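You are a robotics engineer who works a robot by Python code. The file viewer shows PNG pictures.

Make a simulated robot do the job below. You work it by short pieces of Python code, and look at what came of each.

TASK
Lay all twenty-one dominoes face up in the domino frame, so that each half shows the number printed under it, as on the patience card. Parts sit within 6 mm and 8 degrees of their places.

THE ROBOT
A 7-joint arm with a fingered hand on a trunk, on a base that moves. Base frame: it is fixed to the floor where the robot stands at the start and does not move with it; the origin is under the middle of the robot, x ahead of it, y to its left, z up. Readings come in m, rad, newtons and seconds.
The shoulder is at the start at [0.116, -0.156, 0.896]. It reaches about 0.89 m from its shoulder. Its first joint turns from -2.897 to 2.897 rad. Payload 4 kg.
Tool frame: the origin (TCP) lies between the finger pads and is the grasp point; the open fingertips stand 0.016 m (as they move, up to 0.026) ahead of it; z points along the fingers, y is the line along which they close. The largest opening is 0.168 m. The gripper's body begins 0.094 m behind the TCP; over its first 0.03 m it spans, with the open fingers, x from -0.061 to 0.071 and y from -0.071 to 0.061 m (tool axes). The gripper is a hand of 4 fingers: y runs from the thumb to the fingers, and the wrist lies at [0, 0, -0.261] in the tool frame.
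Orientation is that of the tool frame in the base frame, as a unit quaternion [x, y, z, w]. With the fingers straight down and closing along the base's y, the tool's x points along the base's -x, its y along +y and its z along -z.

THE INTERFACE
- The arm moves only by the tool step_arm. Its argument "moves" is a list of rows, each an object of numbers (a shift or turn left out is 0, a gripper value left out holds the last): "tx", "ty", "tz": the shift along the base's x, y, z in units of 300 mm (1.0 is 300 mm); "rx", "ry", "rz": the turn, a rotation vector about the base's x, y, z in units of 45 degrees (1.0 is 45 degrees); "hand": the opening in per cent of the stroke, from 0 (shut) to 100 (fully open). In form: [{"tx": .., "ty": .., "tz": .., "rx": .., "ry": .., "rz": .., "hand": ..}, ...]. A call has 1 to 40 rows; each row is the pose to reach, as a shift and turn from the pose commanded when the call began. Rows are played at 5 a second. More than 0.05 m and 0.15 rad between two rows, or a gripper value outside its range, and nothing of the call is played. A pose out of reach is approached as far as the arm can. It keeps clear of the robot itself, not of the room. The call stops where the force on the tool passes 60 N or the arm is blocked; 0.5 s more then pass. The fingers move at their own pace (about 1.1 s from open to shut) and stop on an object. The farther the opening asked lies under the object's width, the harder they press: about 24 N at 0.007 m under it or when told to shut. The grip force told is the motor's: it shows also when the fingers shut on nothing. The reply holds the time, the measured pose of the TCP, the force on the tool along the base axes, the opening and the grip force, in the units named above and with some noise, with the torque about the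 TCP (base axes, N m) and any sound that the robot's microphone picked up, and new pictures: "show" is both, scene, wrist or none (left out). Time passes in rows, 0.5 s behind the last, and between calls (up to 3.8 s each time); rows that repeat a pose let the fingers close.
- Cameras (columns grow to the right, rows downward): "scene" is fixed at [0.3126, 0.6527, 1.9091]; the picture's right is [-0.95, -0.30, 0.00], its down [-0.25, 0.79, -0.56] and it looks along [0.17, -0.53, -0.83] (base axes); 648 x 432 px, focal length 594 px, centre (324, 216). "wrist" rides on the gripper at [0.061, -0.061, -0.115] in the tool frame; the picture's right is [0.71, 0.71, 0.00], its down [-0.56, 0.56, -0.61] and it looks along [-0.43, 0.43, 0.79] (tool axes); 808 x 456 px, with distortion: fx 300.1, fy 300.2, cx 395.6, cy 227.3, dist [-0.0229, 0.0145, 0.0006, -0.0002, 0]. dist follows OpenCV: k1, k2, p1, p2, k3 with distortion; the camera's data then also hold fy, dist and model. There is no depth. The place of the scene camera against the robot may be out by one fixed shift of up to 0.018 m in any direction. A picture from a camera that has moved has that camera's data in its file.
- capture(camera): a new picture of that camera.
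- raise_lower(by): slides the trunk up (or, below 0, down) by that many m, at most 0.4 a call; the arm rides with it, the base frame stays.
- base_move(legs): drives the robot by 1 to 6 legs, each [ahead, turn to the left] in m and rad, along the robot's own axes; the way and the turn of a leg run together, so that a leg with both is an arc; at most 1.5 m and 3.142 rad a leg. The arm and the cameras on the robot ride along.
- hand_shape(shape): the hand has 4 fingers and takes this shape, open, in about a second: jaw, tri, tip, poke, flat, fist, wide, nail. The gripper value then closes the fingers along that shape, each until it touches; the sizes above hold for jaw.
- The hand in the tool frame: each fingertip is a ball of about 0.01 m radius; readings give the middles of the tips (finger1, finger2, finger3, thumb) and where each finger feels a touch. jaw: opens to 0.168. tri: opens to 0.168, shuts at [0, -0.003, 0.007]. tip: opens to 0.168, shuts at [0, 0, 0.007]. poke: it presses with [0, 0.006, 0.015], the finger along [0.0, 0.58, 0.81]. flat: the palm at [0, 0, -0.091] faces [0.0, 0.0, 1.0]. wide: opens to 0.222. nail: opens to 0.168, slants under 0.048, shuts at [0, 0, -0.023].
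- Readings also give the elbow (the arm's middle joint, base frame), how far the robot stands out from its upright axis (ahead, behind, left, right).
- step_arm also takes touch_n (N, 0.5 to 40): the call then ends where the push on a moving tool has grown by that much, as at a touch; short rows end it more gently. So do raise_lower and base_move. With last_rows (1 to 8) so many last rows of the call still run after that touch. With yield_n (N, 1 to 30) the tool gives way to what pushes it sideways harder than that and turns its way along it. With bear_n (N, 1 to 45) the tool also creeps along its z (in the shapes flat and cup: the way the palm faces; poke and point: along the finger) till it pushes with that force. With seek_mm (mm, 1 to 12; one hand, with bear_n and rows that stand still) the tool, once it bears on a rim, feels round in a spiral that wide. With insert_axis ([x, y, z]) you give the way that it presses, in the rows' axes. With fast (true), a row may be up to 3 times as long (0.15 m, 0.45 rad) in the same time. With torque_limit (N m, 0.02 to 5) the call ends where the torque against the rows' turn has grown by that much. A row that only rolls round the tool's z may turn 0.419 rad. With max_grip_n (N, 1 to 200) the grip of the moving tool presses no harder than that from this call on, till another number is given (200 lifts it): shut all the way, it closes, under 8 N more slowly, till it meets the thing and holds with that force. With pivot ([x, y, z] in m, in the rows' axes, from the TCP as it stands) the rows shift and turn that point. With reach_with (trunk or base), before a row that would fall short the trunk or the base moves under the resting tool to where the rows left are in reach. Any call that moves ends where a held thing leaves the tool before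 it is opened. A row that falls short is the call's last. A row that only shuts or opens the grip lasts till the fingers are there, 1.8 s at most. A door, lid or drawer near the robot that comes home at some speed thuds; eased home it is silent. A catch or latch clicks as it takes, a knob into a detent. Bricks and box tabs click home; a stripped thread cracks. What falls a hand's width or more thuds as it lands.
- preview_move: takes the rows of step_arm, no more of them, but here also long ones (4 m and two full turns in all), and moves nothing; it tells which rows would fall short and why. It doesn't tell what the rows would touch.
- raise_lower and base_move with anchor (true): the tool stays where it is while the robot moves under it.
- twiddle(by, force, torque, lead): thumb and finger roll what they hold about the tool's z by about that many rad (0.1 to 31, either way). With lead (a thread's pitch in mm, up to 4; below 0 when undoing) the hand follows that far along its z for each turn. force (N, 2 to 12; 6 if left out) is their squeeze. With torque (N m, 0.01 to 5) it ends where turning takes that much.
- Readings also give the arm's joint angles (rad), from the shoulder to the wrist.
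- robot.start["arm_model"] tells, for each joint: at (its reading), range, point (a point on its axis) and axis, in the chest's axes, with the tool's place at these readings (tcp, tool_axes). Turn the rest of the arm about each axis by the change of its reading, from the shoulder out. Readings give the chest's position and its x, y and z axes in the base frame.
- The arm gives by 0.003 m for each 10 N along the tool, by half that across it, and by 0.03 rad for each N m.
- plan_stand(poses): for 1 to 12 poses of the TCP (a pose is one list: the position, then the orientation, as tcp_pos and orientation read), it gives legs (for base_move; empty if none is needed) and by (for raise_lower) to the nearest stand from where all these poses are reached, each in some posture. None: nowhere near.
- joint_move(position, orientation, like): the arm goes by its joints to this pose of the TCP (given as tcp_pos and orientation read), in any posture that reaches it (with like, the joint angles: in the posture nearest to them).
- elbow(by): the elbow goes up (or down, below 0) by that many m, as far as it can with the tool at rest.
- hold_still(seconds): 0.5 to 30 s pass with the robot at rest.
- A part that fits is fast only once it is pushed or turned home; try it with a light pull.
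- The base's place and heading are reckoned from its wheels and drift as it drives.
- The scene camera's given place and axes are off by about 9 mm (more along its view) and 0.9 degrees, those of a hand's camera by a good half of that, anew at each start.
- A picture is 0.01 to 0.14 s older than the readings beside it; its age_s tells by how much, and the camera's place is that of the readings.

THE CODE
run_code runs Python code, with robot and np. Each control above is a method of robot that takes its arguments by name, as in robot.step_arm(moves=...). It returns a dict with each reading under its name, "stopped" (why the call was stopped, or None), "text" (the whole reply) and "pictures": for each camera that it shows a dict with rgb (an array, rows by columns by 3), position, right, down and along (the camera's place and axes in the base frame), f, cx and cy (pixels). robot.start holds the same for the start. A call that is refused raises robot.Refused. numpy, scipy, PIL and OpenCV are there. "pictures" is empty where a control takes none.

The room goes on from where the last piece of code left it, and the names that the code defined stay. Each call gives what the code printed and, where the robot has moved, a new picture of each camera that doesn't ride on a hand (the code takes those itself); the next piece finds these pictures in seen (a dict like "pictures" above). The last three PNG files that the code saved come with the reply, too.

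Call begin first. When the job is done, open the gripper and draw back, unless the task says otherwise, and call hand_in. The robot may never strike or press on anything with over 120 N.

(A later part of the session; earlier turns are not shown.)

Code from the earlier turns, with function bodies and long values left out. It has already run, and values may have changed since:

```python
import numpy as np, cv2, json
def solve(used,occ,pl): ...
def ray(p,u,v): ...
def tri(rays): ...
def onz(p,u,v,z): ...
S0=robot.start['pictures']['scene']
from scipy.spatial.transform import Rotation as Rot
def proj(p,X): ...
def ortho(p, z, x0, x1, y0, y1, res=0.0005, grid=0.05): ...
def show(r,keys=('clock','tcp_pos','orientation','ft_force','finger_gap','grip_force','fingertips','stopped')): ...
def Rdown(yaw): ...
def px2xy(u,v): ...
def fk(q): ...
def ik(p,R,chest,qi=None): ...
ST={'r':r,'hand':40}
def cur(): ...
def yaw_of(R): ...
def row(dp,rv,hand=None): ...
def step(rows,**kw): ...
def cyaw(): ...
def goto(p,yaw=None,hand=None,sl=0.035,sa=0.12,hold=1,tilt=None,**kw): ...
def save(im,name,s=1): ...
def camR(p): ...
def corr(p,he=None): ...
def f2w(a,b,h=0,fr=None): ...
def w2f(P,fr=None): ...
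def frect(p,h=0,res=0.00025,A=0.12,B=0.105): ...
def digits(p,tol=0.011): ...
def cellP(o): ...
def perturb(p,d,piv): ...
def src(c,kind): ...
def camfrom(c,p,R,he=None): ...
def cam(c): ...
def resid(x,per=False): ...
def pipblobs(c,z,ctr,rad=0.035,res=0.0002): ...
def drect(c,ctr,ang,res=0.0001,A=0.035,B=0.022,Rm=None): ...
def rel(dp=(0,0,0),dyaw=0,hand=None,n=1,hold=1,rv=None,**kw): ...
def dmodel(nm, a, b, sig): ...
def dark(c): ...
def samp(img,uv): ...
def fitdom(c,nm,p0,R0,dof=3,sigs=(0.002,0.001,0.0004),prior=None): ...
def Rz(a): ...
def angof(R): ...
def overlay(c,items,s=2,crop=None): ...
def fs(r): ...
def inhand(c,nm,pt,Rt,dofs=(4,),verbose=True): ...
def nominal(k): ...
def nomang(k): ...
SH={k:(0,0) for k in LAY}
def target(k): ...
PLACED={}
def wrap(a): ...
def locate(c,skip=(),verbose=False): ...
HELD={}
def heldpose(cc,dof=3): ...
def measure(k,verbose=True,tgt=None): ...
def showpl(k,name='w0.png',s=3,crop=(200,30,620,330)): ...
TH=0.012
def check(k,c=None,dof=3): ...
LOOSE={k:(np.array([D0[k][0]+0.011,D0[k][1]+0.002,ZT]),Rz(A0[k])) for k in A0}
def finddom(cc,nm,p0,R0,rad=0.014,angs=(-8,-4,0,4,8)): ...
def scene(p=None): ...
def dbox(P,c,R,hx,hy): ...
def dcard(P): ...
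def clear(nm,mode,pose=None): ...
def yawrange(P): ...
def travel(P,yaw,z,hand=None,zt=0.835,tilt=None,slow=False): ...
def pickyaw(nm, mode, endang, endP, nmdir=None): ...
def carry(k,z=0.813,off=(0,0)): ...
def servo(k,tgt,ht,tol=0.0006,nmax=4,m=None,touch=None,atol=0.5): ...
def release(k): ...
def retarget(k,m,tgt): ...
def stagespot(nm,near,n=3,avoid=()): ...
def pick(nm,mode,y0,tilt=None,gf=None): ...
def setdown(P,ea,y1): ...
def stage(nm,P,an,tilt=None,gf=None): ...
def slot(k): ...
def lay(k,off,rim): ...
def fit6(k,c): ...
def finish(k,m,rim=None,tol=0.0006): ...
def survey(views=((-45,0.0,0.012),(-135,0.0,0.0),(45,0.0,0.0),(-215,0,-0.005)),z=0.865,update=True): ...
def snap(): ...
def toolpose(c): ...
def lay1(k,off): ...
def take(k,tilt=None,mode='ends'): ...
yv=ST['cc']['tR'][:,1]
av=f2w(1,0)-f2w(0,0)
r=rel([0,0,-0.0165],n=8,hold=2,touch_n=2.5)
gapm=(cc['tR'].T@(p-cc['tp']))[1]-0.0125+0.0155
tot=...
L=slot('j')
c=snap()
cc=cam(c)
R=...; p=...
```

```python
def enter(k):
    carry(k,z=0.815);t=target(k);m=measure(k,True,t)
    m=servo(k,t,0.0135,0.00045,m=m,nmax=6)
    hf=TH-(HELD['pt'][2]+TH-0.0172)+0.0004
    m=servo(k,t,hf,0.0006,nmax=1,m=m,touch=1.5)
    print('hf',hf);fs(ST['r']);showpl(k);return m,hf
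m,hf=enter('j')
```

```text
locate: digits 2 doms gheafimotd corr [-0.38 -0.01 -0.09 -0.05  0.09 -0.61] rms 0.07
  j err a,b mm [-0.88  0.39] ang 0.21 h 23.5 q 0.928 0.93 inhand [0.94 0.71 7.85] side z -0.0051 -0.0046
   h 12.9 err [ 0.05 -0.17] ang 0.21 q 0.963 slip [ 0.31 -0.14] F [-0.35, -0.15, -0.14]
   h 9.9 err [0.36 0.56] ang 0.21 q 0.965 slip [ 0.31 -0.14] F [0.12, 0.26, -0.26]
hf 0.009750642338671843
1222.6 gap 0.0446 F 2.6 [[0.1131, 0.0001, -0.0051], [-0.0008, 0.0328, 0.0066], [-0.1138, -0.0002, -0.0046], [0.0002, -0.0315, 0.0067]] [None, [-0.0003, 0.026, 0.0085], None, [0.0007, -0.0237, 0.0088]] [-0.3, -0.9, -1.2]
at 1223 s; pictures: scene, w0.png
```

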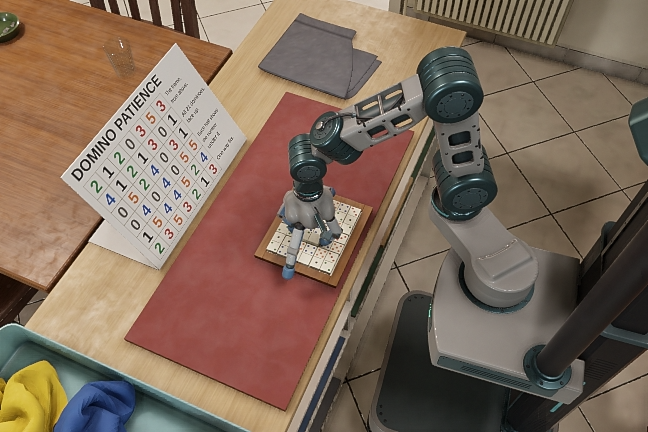

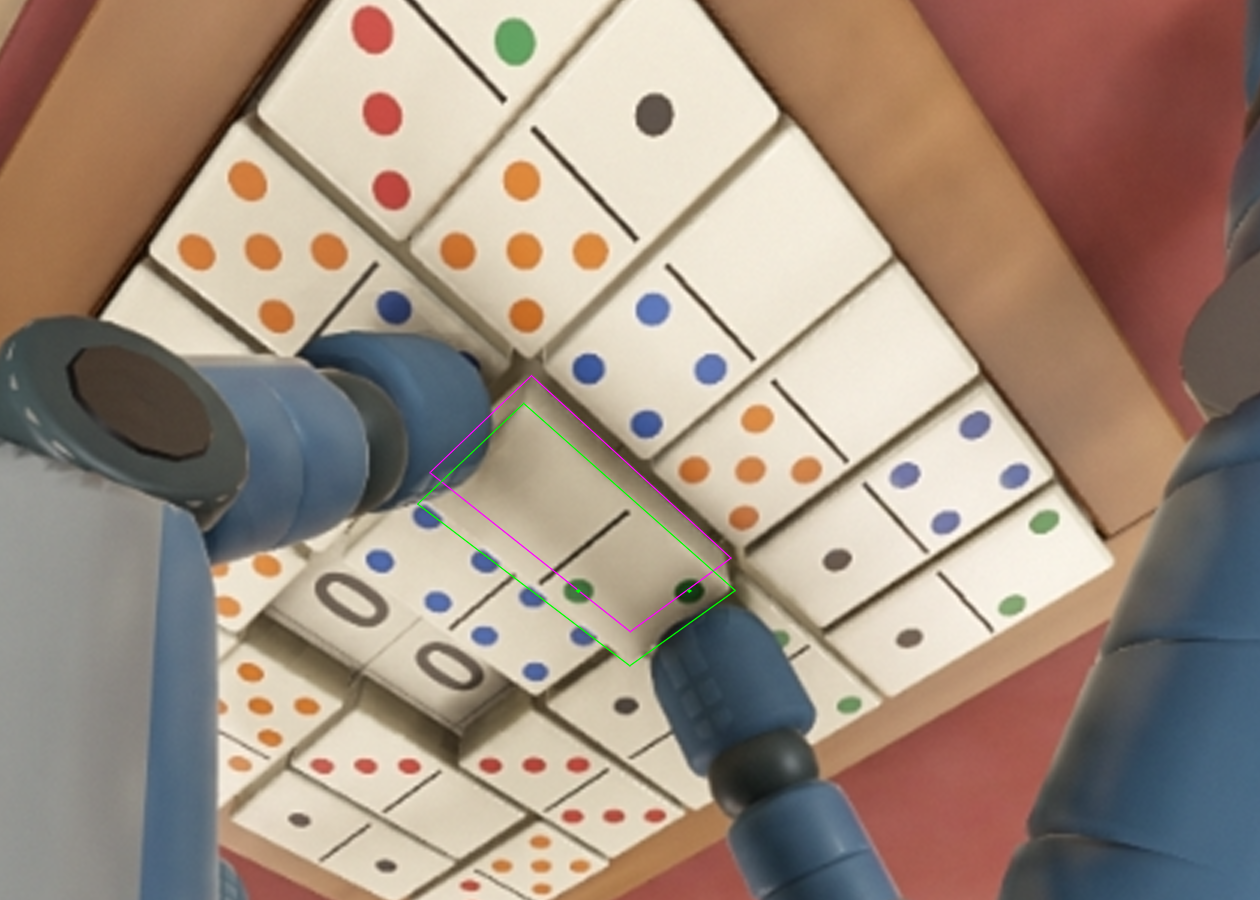

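```python
release('j');fit6('j',snap());showpl('j','j.png',2)
print(ST['r']['text'].splitlines()[-1])
ZG=0.7808;GF=1.5
stage('00',(0.60,-0.30),45)
```

```text
laid j 20 vs target [1.8  0.47] vs nominal [0.34 0.05] ang 0.06 dz 0.0 q 0.959 0.99
  released; tips [[0.1233, 0.0004, -0.012], [0.0, 0.0373, 0.0063], [-0.1241, -0.0001, -0.012], [0.0002, -0.0376, 0.0073]]
  laid j 20 vs target [1.83 0.47] vs nominal [0.37 0.06] ang 0.09 dz 0.0 q 0.936 0.99
j vs nominal [ 0.75 -0.22] dz -0.66 pitch(+a end up) -0.9 roll -1.49 ang 0.91 q 0.942 0.99
chest axes: [[1.0, -0.0022, 0.0], [0.0022, 1.0, 0.0], [0.0, 0.0, 1.0]]
pick 00 side {'card': 62, 'side-frame': 84, 'side-placed': 85, 'pinch-frame': 32, 'pinch-dom': 1000, 'side-dom': 1000}
Traceback (most recent call last):
  File "code64", line 5, in <module>
    stage('00',(0.60,-0.30),45)
    ~~~~~^^^^^^^^^^^^^^^^^^^^^^
  File "code33", line 53, in stage
    pick(nm,'side',y0,tilt,gf);im=overlay(ST['cc'],[(nm,*ST['hp'],(0,255,0))],2,(200,30,620,330))
    ~~~~^^^^^^^^^^^^^^^^^^^^^^
  File "code33", line 22, in pick
    d,da,cc=look()
            ~~~~^^
  File "code33", line 12, in look
    assert q>0.8 and np.linalg.norm(pf-LOOSE[nm][0])<0.006,(q,vis,pf)
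           ^^^^^^^^^^^^^^^^^^^^^^^^^^^^^^^^^^^^^^^^^^^^^^^
AssertionError: (np.float64(0.2665562896658853), np.float64(0.8669342848647043), array([ 0.62771357, -0.20944777,  0.7745    ]))
at 1235 s; pictures: scene, j.png
```

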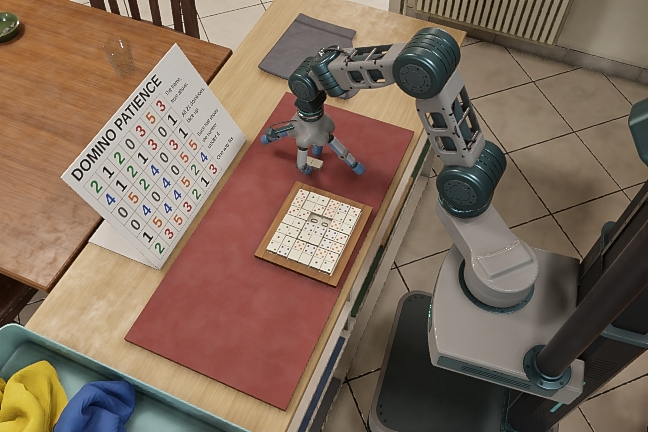

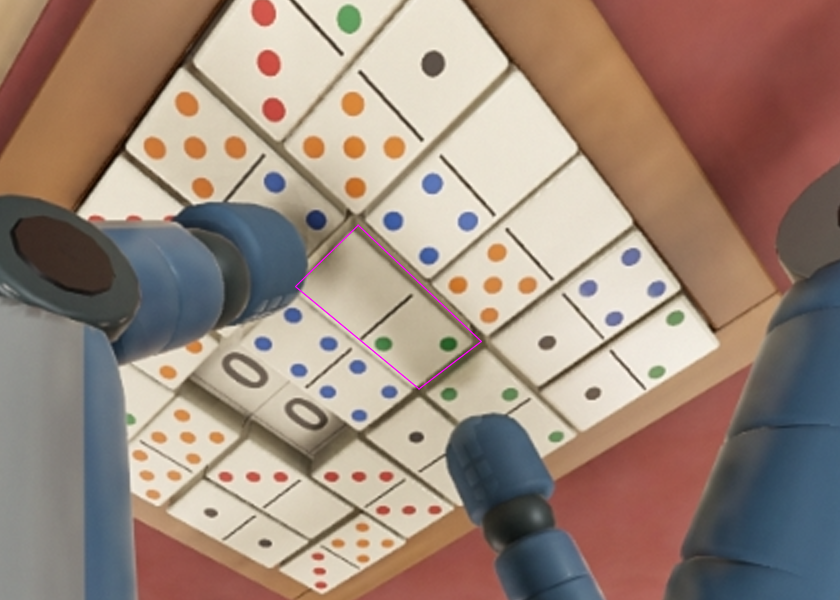

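```python
save(overlay(ST['cc'],[('00',*LOOSE['00'],(0,255,0))],4,(280,70,520,260)),'w0.png');print(LOOSE['00'][0],angof(LOOSE['00'][1]),cyaw())
```

```text
[ 0.62782212 -0.21499958  0.7745    ] -5.5628628202883705 -185.501675083312
at 1235 s; pictures: w0.png
```

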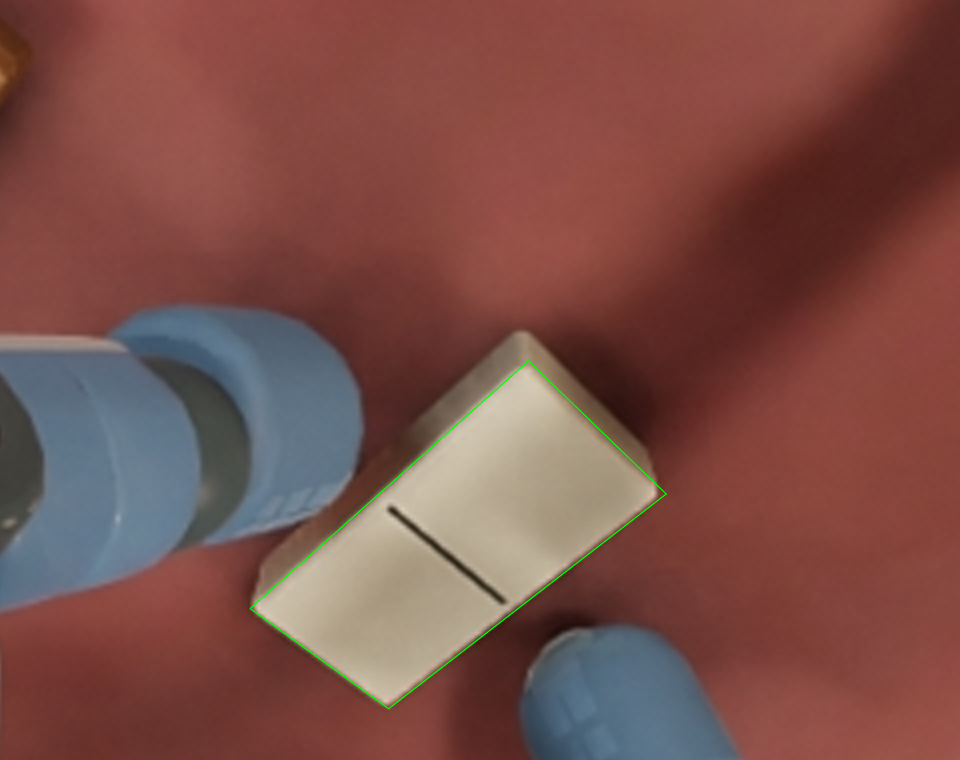

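```python
_fit=fitdom
def fitdom(c,nm,p0,R0,dof=3,sigs=(0.002,0.001,0.0004),prior=None):
    if nm=='00':
        # coarse search along the length, then fine fit
        best=None
        for da_ in (0,-0.0012,0.0012,-0.0024,0.0024):
            o=_fit(c,nm,np.array(p0)+R0[:,0]*da_,R0,dof,sigs=(0.0006,0.0004))
            if best is None or o[2]>best[2]:best=o
            if best[2]>0.9:break
        return best
    return _fit(c,nm,p0,R0,dof,sigs)
p,R,q,vis=fitdom(ST['cc'],'00',*LOOSE['00']);print(p,angof(R),q,vis)
assert q>0.85
rel([0,0,0.024],n=3,hold=0)
stage('00',(0.60,-0.30),45)
cs=survey(views=((-45,0.0,0.012),(-135,0.0,0.0),(-215,0,-0.005)));slot('l')
```

```text
[ 0.6271705  -0.21509765  0.7745    ] -5.5095053424940374 0.9610090973150308 0.9830508474576273
pick 00 side {'card': 62, 'side-frame': 83, 'side-placed': 84, 'pinch-frame': 32, 'pinch-dom': 1000, 'side-dom': 1000}
  look [ 0.52 -1.1  -6.29] -0.24 q 0.943 0.98
  lifted: inhand [0.62 1.06 6.29] change [ 0.   -0.02  0.  ] q 0.951 gap 0.0213 F 1.6 side z -0.0099 -0.0099
  set down 00 [ 0.6007 -0.299   0.7745] 45.5 0.969
g 03 vs nominal [0.36 0.55] ang -0.35 moved 0.02 dz halves [ 0.01 -0.02] q [0.97, 0.97, 0.99]
h 11 vs nominal [0.29 0.02] ang 0.07 moved 0.04 dz halves [0.02 0.02] q [0.98, 0.97, 0.99]
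n 55 vs nominal [0.4  0.65] ang -0.16 moved 0.02 dz halves [0.01 0.02] q [0.92, 0.96, 0.97]
s 24 vs nominal [ 0.62 -0.38] ang 0.03 moved 0.04 dz halves [-0.03 -0.08] q [0.96, 0.96]
u 13 vs nominal [ 0.51 -0.44] ang 0.04 moved 0.04 dz halves [0.07 0.06] q [0.99, 0.97, 0.97]
e 53 vs nominal [-0.77 -0.29] ang -0.22 moved 0.01 dz halves [-0.03 -0.03] q [0.97, 0.97, 0.99]
a 21 vs nominal [-0.14 -0.11] ang -0.05 moved 0.06 dz halves [0.09 0.07] q [0.97, 0.98]
f 41 vs nominal [-0.98 -0.33] ang 0.04 moved 0.02 dz halves [0.02 0.05] q [0.95, 0.97, 0.97]
i 05 vs nominal [-1.26 -0.24] ang 0.32 moved 0.03 dz halves [-0.04 -0.02] q [0.98, 0.99]
m 04 vs nominal [-1.33 -0.76] ang 0.16 moved 0.04 dz halves [0.06 0.  ] q [0.97, 0.97]
o 15 vs nominal [-0.61 -0.62] ang 0.17 moved 0.02 dz halves [-0.04  0.02] q [0.99, 0.97]
t 23 vs nominal [-0.34 -1.27] ang 0.33 moved 0.04 dz halves [ 0.   -0.04] q [0.99, 0.98]
d 33 vs nominal [-0.06  0.64] ang 0.49 moved 0.02 dz halves [-0.05 -0.03] q [0.96, 0.98, 0.99]
b 22 vs nominal [-0.98 -0.83] ang 0.03 moved 0.03 dz halves [0.04 0.03] q [0.96, 0.99, 0.98]
c 01 vs nominal [-0.61 -0.03] ang -0.41 moved 0.04 dz halves [-0.02 -0.05] q [0.92, 0.98, 0.98]
p 45 vs nominal [-0.39  0.1 ] ang 0.47 moved 0.01 dz halves [0.01 0.01] q [0.99, 0.98, 0.97]
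r 52 vs nominal [1.85 0.18] ang -0.05 moved 0.02 dz halves [-0.   -0.01] q [0.99, 0.98, 0.97]
q 43 vs nominal [ 0.42 -0.09] ang -0.14 moved 0.03 dz halves [ 0.01 -0.  ] q [0.98, 0.98, 0.97]
k 44 vs nominal [-0.81 -0.35] ang 0.12 moved 0.28 dz halves [-0.03 -0.03] q [0.97, 0.98, 0.97]
j 20 vs nominal [0.44 0.04] ang 0.33 moved 0.07 dz halves [-0.02 -0.07] q [0.98, 0.98, 0.97]
slot l {'L': (1.9, 'k'), 'R': (1.4, 'g'), 'U': (1.6, 'd'), 'D': (2.5, 'r')}
at 1273 s; pictures: scene, w0.png
```

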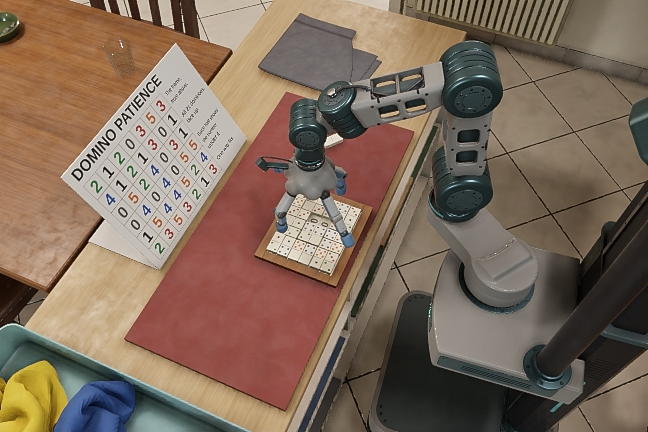

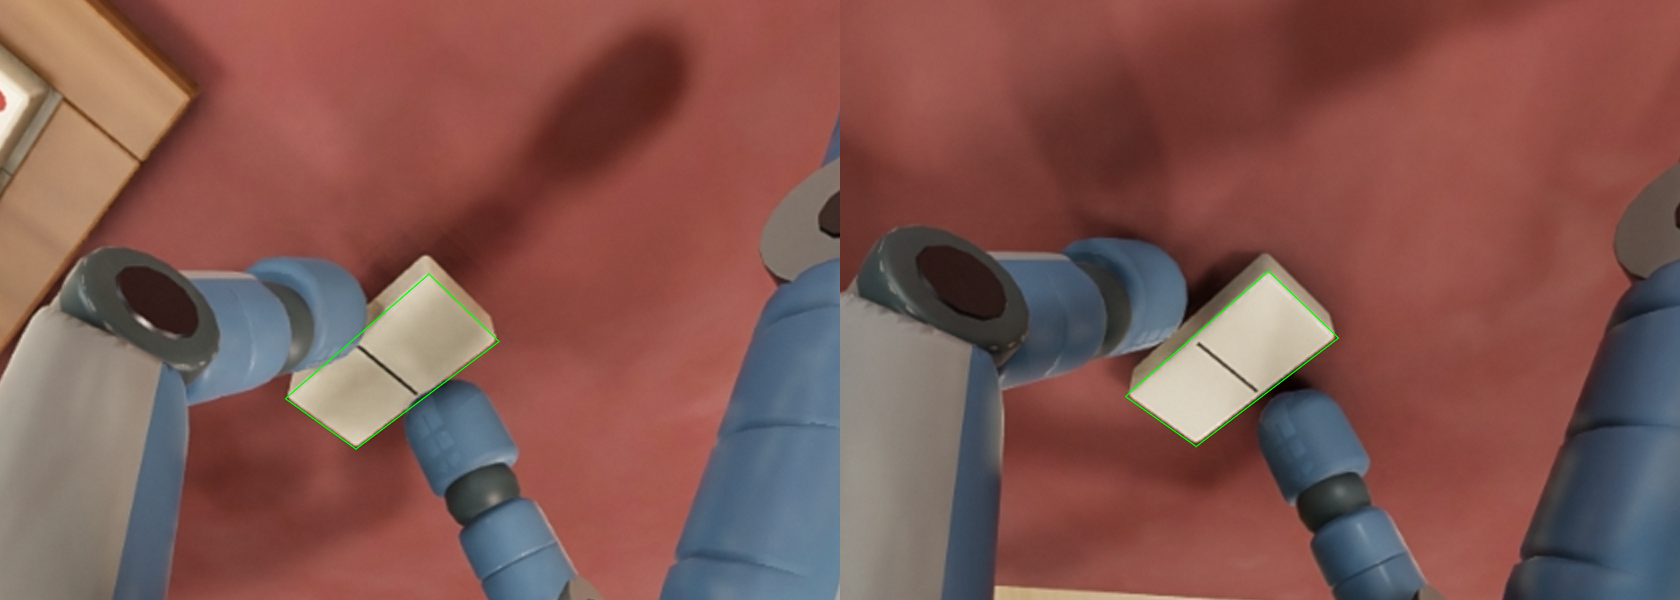

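```python
L=slot('l');SH['l']=((L[1]-L[0])/2+0.1,(L[3]-L[2])/2)
ZG=0.7830;GF=2.5
take('l');im0=overlay(ST['cc'],[('00',*ST['hp'],(0,255,0))],4,(280,100,520,290));save(im0,'w1.png')
m,hf=enter('l')
```

```text
slot l {'L': (1.9, 'k'), 'R': (1.4, 'g'), 'U': (1.6, 'd'), 'D': (2.5, 'r')}
pick 00 ends {'card': 161, 'side-frame': 91, 'side-placed': 92, 'pinch-frame': 115, 'pinch-dom': 1000, 'side-dom': 1000}
  look [-1.68 -0.95 -8.3 ] 0.18 q 0.976 0.96
  lifted: inhand [-0.52  1.88  8.3 ] change [ 0.02 -0.04  0.  ] q 0.974 gap 0.0473 F 2.3 side z -0.0035 -0.0053
  locate: digits 0 doms himbcpqkj corr [-0.18  0.08 -0.2  -0.29  0.17 -0.25] rms 0.05
  l err a,b mm [-1.98 -1.17] ang -0.16 h 22.0 q 0.919 0.92 inhand [-0.26  1.76  8.3 ] side z -0.0048 -0.0053
   h 13.5 err [-0.22  0.18] ang -0.17 q 0.954 slip [ 0.27 -0.13] F [0.38, 0.61, -0.64]
   h 9.6 err [0.91 0.06] ang -0.17 q 0.958 slip [ 0.28 -0.13] F [-0.28, 0.12, 0.27]
hf 0.009300468809565024
1296.7 gap 0.0473 F 2.5 [[0.1124, -0.0007, -0.0048], [0.0007, 0.0334, 0.0055], [-0.1131, -0.0001, -0.0053], [-0.0002, -0.031, 0.0063]] [None, [0.0, 0.0259, 0.0087], None, [-0.0006, -0.0234, 0.0091]] [1.0, 0.1, -1.3]
at 1297 s; pictures: scene, w1.png, w0.png
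```

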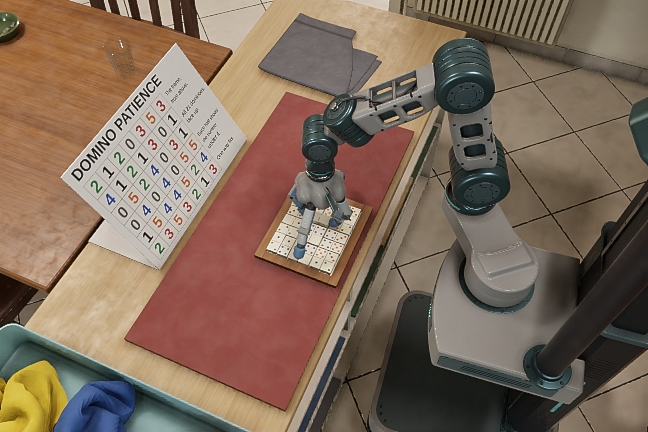

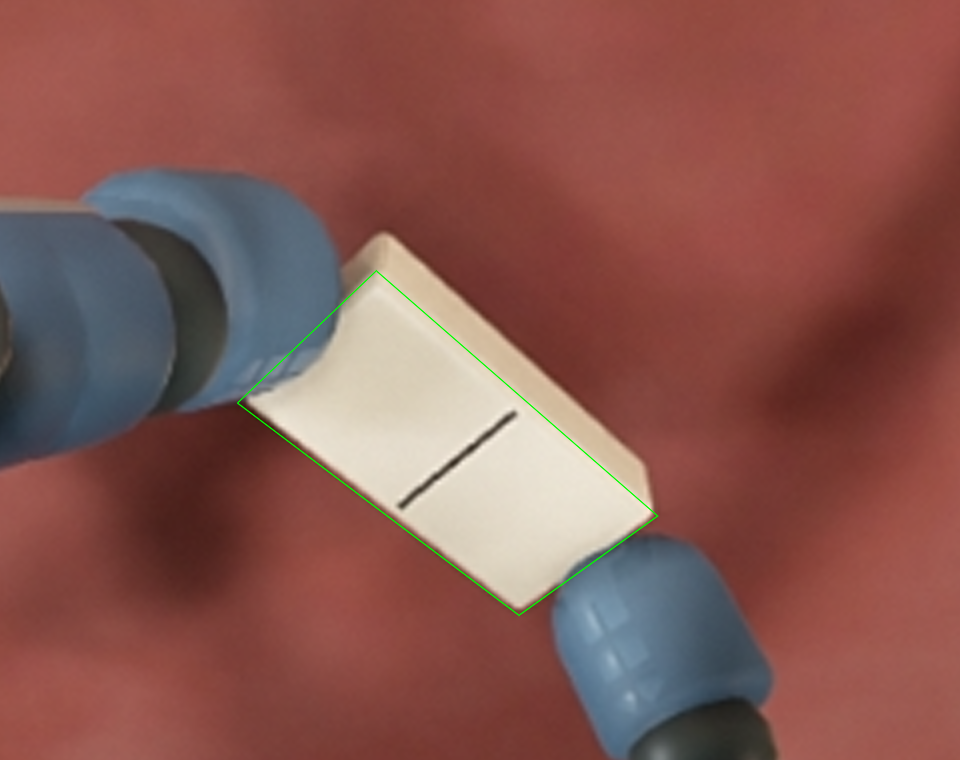

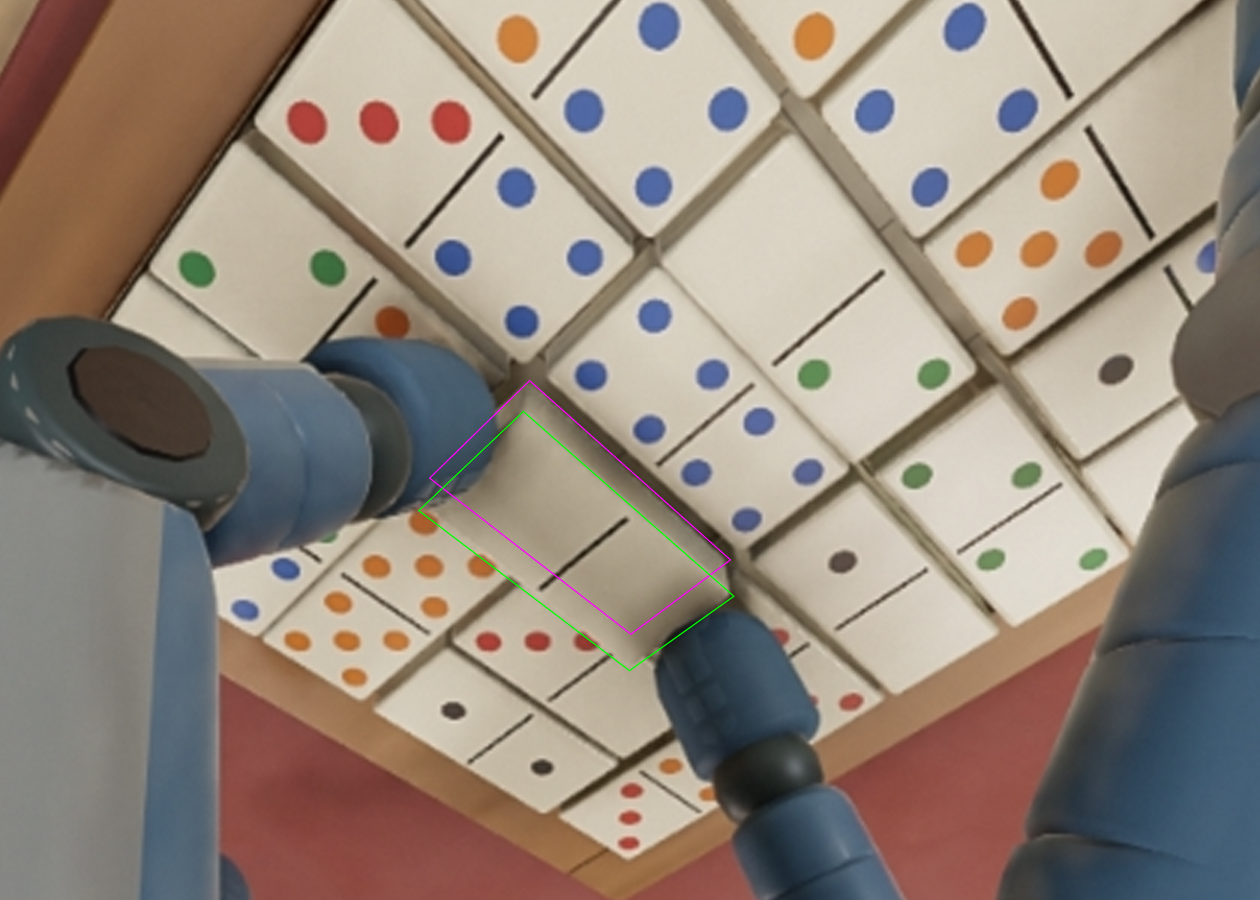

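```python
m=servo('l',target('l')+[0.0002,0],hf+0.0003,0.0005,m=retarget('l',m,target('l')+[0.0002,0]),nmax=2)
assert m[2]<0.0108
release('l')
cs=survey()
save(np.hstack([frect(cs[0],TH,0.00025),frect(cs[1],TH,0.00025)]),'w0.png')
```

```text
h 9.6 err [0.73 0.06] ang -0.17 q 0.954 slip [ 0.27 -0.13] F [0.09, 0.06, 0.04]
   h 9.5 err [-0.59 -0.51] ang -0.18 q 0.95 slip [ 0.27 -0.13] F [-0.11, -0.15, -0.05]
  laid l 00 vs target [-0.77  0.63] vs nominal [-0.94  1.08] ang -0.38 dz 0.0 q 0.879 0.99
  released; tips [[0.1237, 0.0003, -0.0129], [-0.0003, 0.0377, 0.007], [-0.1248, -0.0007, -0.0135], [0.0001, -0.0385, 0.0079]]
  laid l 00 vs target [-0.81  0.62] vs nominal [-0.98  1.08] ang -0.32 dz 0.0 q 0.859 0.99
g 03 vs nominal [0.31 0.57] ang -0.24 moved 0.05 dz halves [0.03 0.  ] q [0.97, 0.97, 0.99, 0.98]
h 11 vs nominal [0.29 0.02] ang 0.01 moved 0.01 dz halves [ 0.02 -0.04] q [0.98, 0.97, 0.99]
n 55 vs nominal [0.38 0.62] ang -0.06 moved 0.03 dz halves [ 0.01 -0.  ] q [0.93, 0.96, 0.99, 0.98]
s 24 vs nominal [ 0.64 -0.4 ] ang -0.12 moved 0.03 dz halves [-0.01 -0.  ] q [0.96, 0.98, 0.96]
u 13 vs nominal [ 0.5  -0.44] ang 0.08 moved 0.01 dz halves [-0.01  0.01] q [0.98, 0.97, 0.98, 0.97]
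e 53 vs nominal [-0.78 -0.28] ang -0.22 moved 0.01 dz halves [ 0.01 -0.02] q [0.97, 0.97, 0.99]
a 21 vs nominal [-0.1  -0.09] ang -0.07 moved 0.05 dz halves [-0.07 -0.06] q [0.97, 0.98, 0.97]
f 41 vs nominal [-0.96 -0.34] ang 0.03 moved 0.02 dz halves [0.02 0.05] q [0.95, 0.97, 0.95, 0.97]
i 05 vs nominal [-1.25 -0.25] ang 0.3 moved 0.01 dz halves [-0. -0.] q [0.98, 0.99, 0.97]
m 04 vs nominal [-1.33 -0.78] ang 0.11 moved 0.02 dz halves [ 0.05 -0.03] q [0.97, 0.95, 0.96]
o 15 vs nominal [-0.62 -0.63] ang 0.2 moved 0.01 dz halves [0.03 0.05] q [0.99, 0.96, 0.97]
t 23 vs nominal [-0.32 -1.27] ang 0.26 moved 0.02 dz halves [-0.08 -0.01] q [0.99, 0.97, 0.98]
d 33 vs nominal [-0.09  0.66] ang 0.49 moved 0.03 dz halves [-0.03 -0.02] q [0.95, 0.98, 0.99, 0.99]
b 22 vs nominal [-0.99 -0.83] ang -0.04 moved 0.01 dz halves [0.01 0.05] q [0.96, 0.99, 0.98, 0.99]
c 01 vs nominal [-0.62 -0.05] ang -0.25 moved 0.02 dz halves [0.02 0.01] q [0.91, 0.98, 0.98, 0.98]
p 45 vs nominal [-0.39  0.11] ang 0.51 moved 0.01 dz halves [0.01 0.02] q [0.99, 0.98, 0.97, 0.97]
r 52 vs nominal [1.85 0.2 ] ang -0.03 moved 0.02 dz halves [0.01 0.  ] q [0.99, 0.98, 0.99, 0.97]
q 43 vs nominal [ 0.42 -0.09] ang -0.13 moved 0.01 dz halves [0.02 0.  ] q [0.98, 0.98, 0.98, 0.97]
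k 44 vs nominal [-0.81 -0.34] ang 0.13 moved 0.01 dz halves [-0.01 -0.02] q [0.97, 0.97, 0.97, 0.98]
j 20 vs nominal [0.44 0.03] ang 0.3 moved 0.01 dz halves [-0.03 -0.03] q [0.98, 0.98, 0.98, 0.97]
l 00 vs nominal [-0.88  1.07] ang -0.14 moved 0.07 dz halves [-0.15 -0.04] q [0.95, 0.97, 0.96, 0.95]
at 1326 s; pictures: scene, w0.png
```

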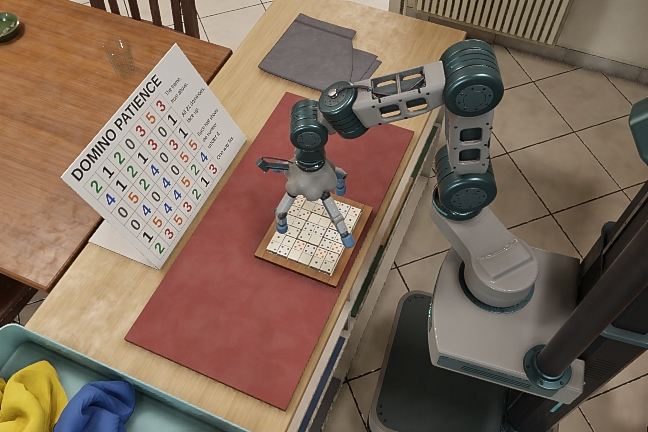

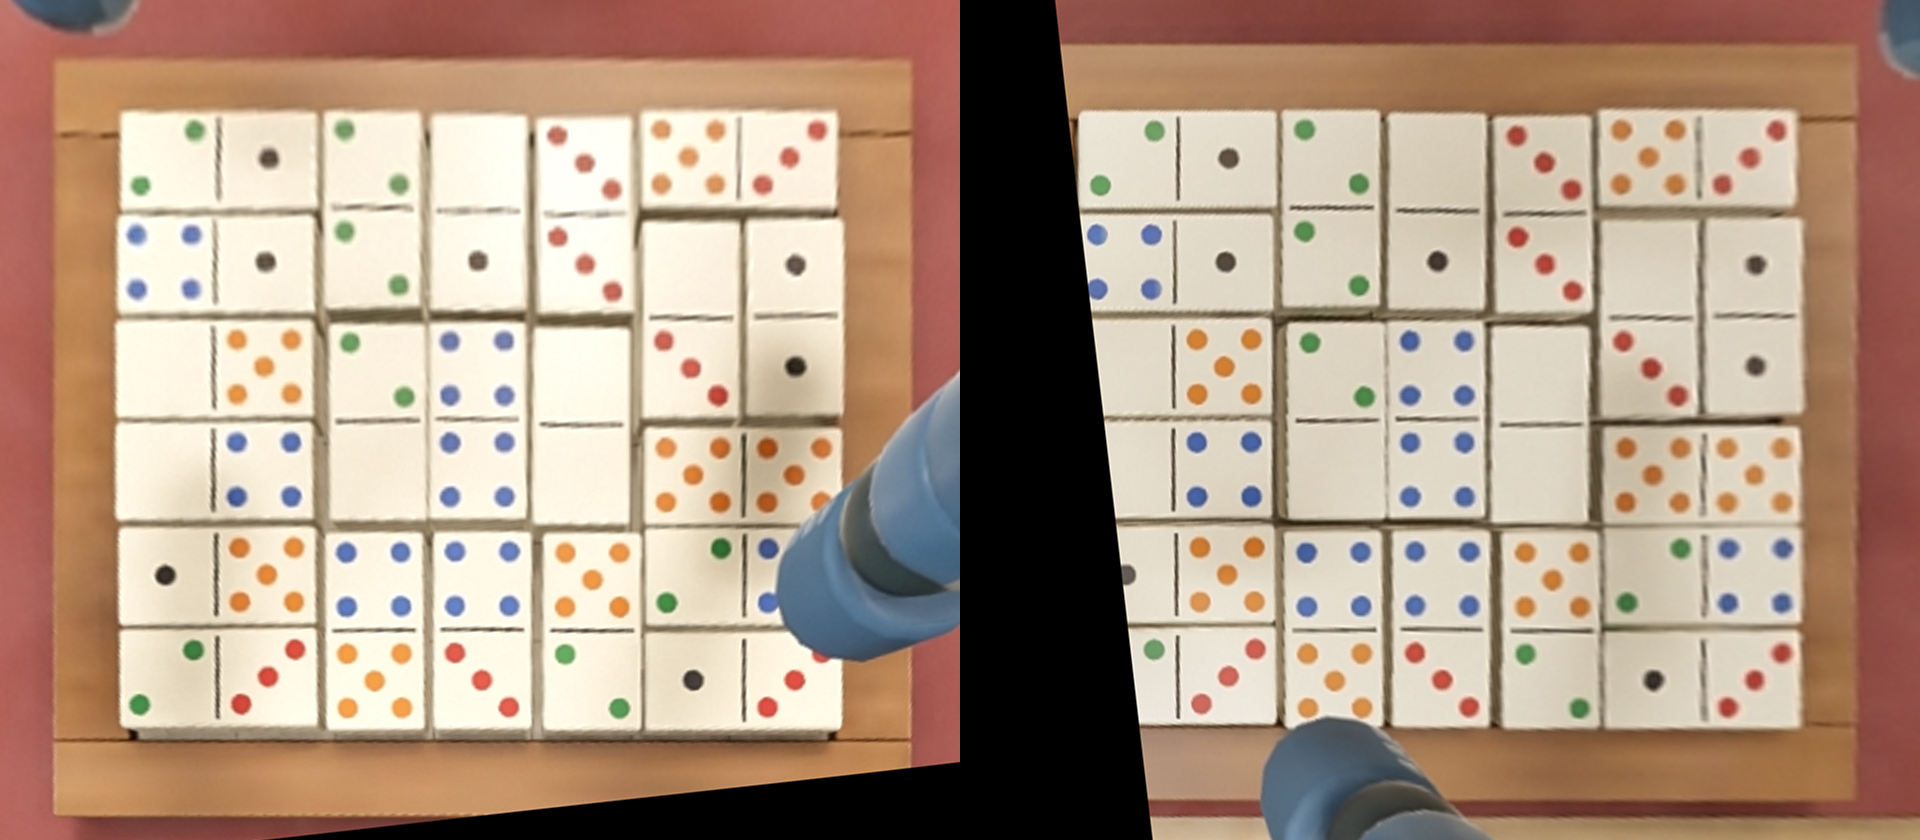

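```python
goto([*cur()[0][:2],0.95],hand=100,hold=0)
r=goto([0.44,-0.34,1.015],0,hand=100,hold=3)
r=robot.hold_still(seconds=2);print(r['text'])
S2=robot.capture(camera='scene')['pictures']['scene']
a=S0['rgb'].astype(np.float32);b=S2['rgb'].astype(np.float32)
df=np.clip(np.abs(cv2.GaussianBlur(a,(0,0),0.8)-cv2.GaussianBlur(b,(0,0),0.8))*4,0,255).astype(np.uint8)
save(np.hstack([S2['rgb'],df]),'w0.png',1.4)
save(frect(scene(S2),TH,0.0003),'w1.png')
```

```text
clock: 1336.5
tcp_pos: [0.4392, -0.3404, 1.0123]
orientation: [0.001, 1.0, 0.0, -0.002]
ft_force: [-0.1, 0.4, -0.4]
mean force: [0.16, -0.02, -0.07]
ft_torque: [-0.01, -0.03, 0.0]
finger_gap: 0.1679
grip_force: 0.0
shape: tip
fingertips: [[0.1237, 0.0003, -0.0129], [0.0001, 0.094, 0.0058], [-0.1248, -0.0007, -0.0135], [-0.0008, -0.0944, 0.0064]]
joint angles: [0.775, 0.197, -0.148, 1.712, -0.216, 1.58, -2.327]
elbow: [0.2682, -0.1148, 1.2367]
trunk travel left (down, up): [-0.455, 0.135]
robot x, y, heading: [0.0925, -0.0008, -0.004]
stands out: [0.487, 0.255, 0.267, 0.445]
chest position: [0.0917, -0.0012, 0.9708]
chest axes: [[1.0, -0.0022, 0.0], [0.0022, 1.0, 0.0001], [0.0, -0.0001, 1.0]]
at 1337 s; pictures: scene, w0.png, w1.png
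```

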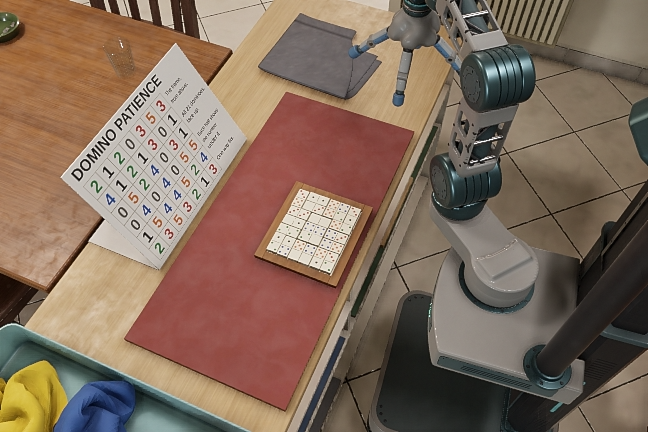

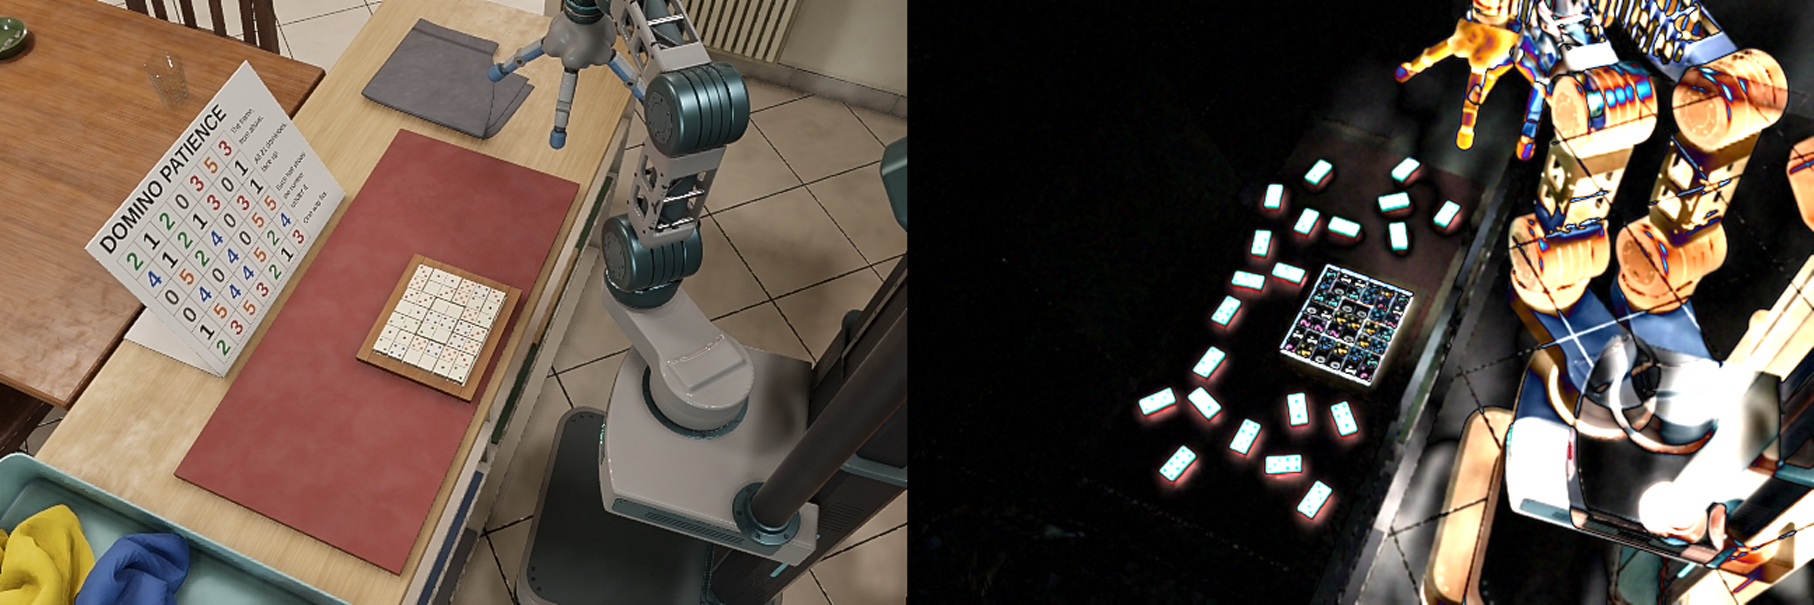

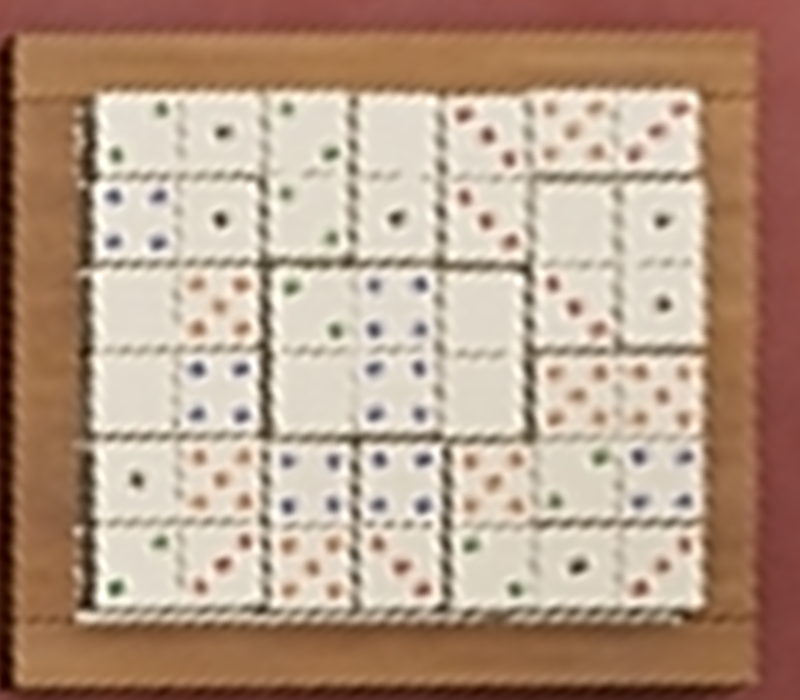

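Request:
hand_in()

```text
Handed in.
```

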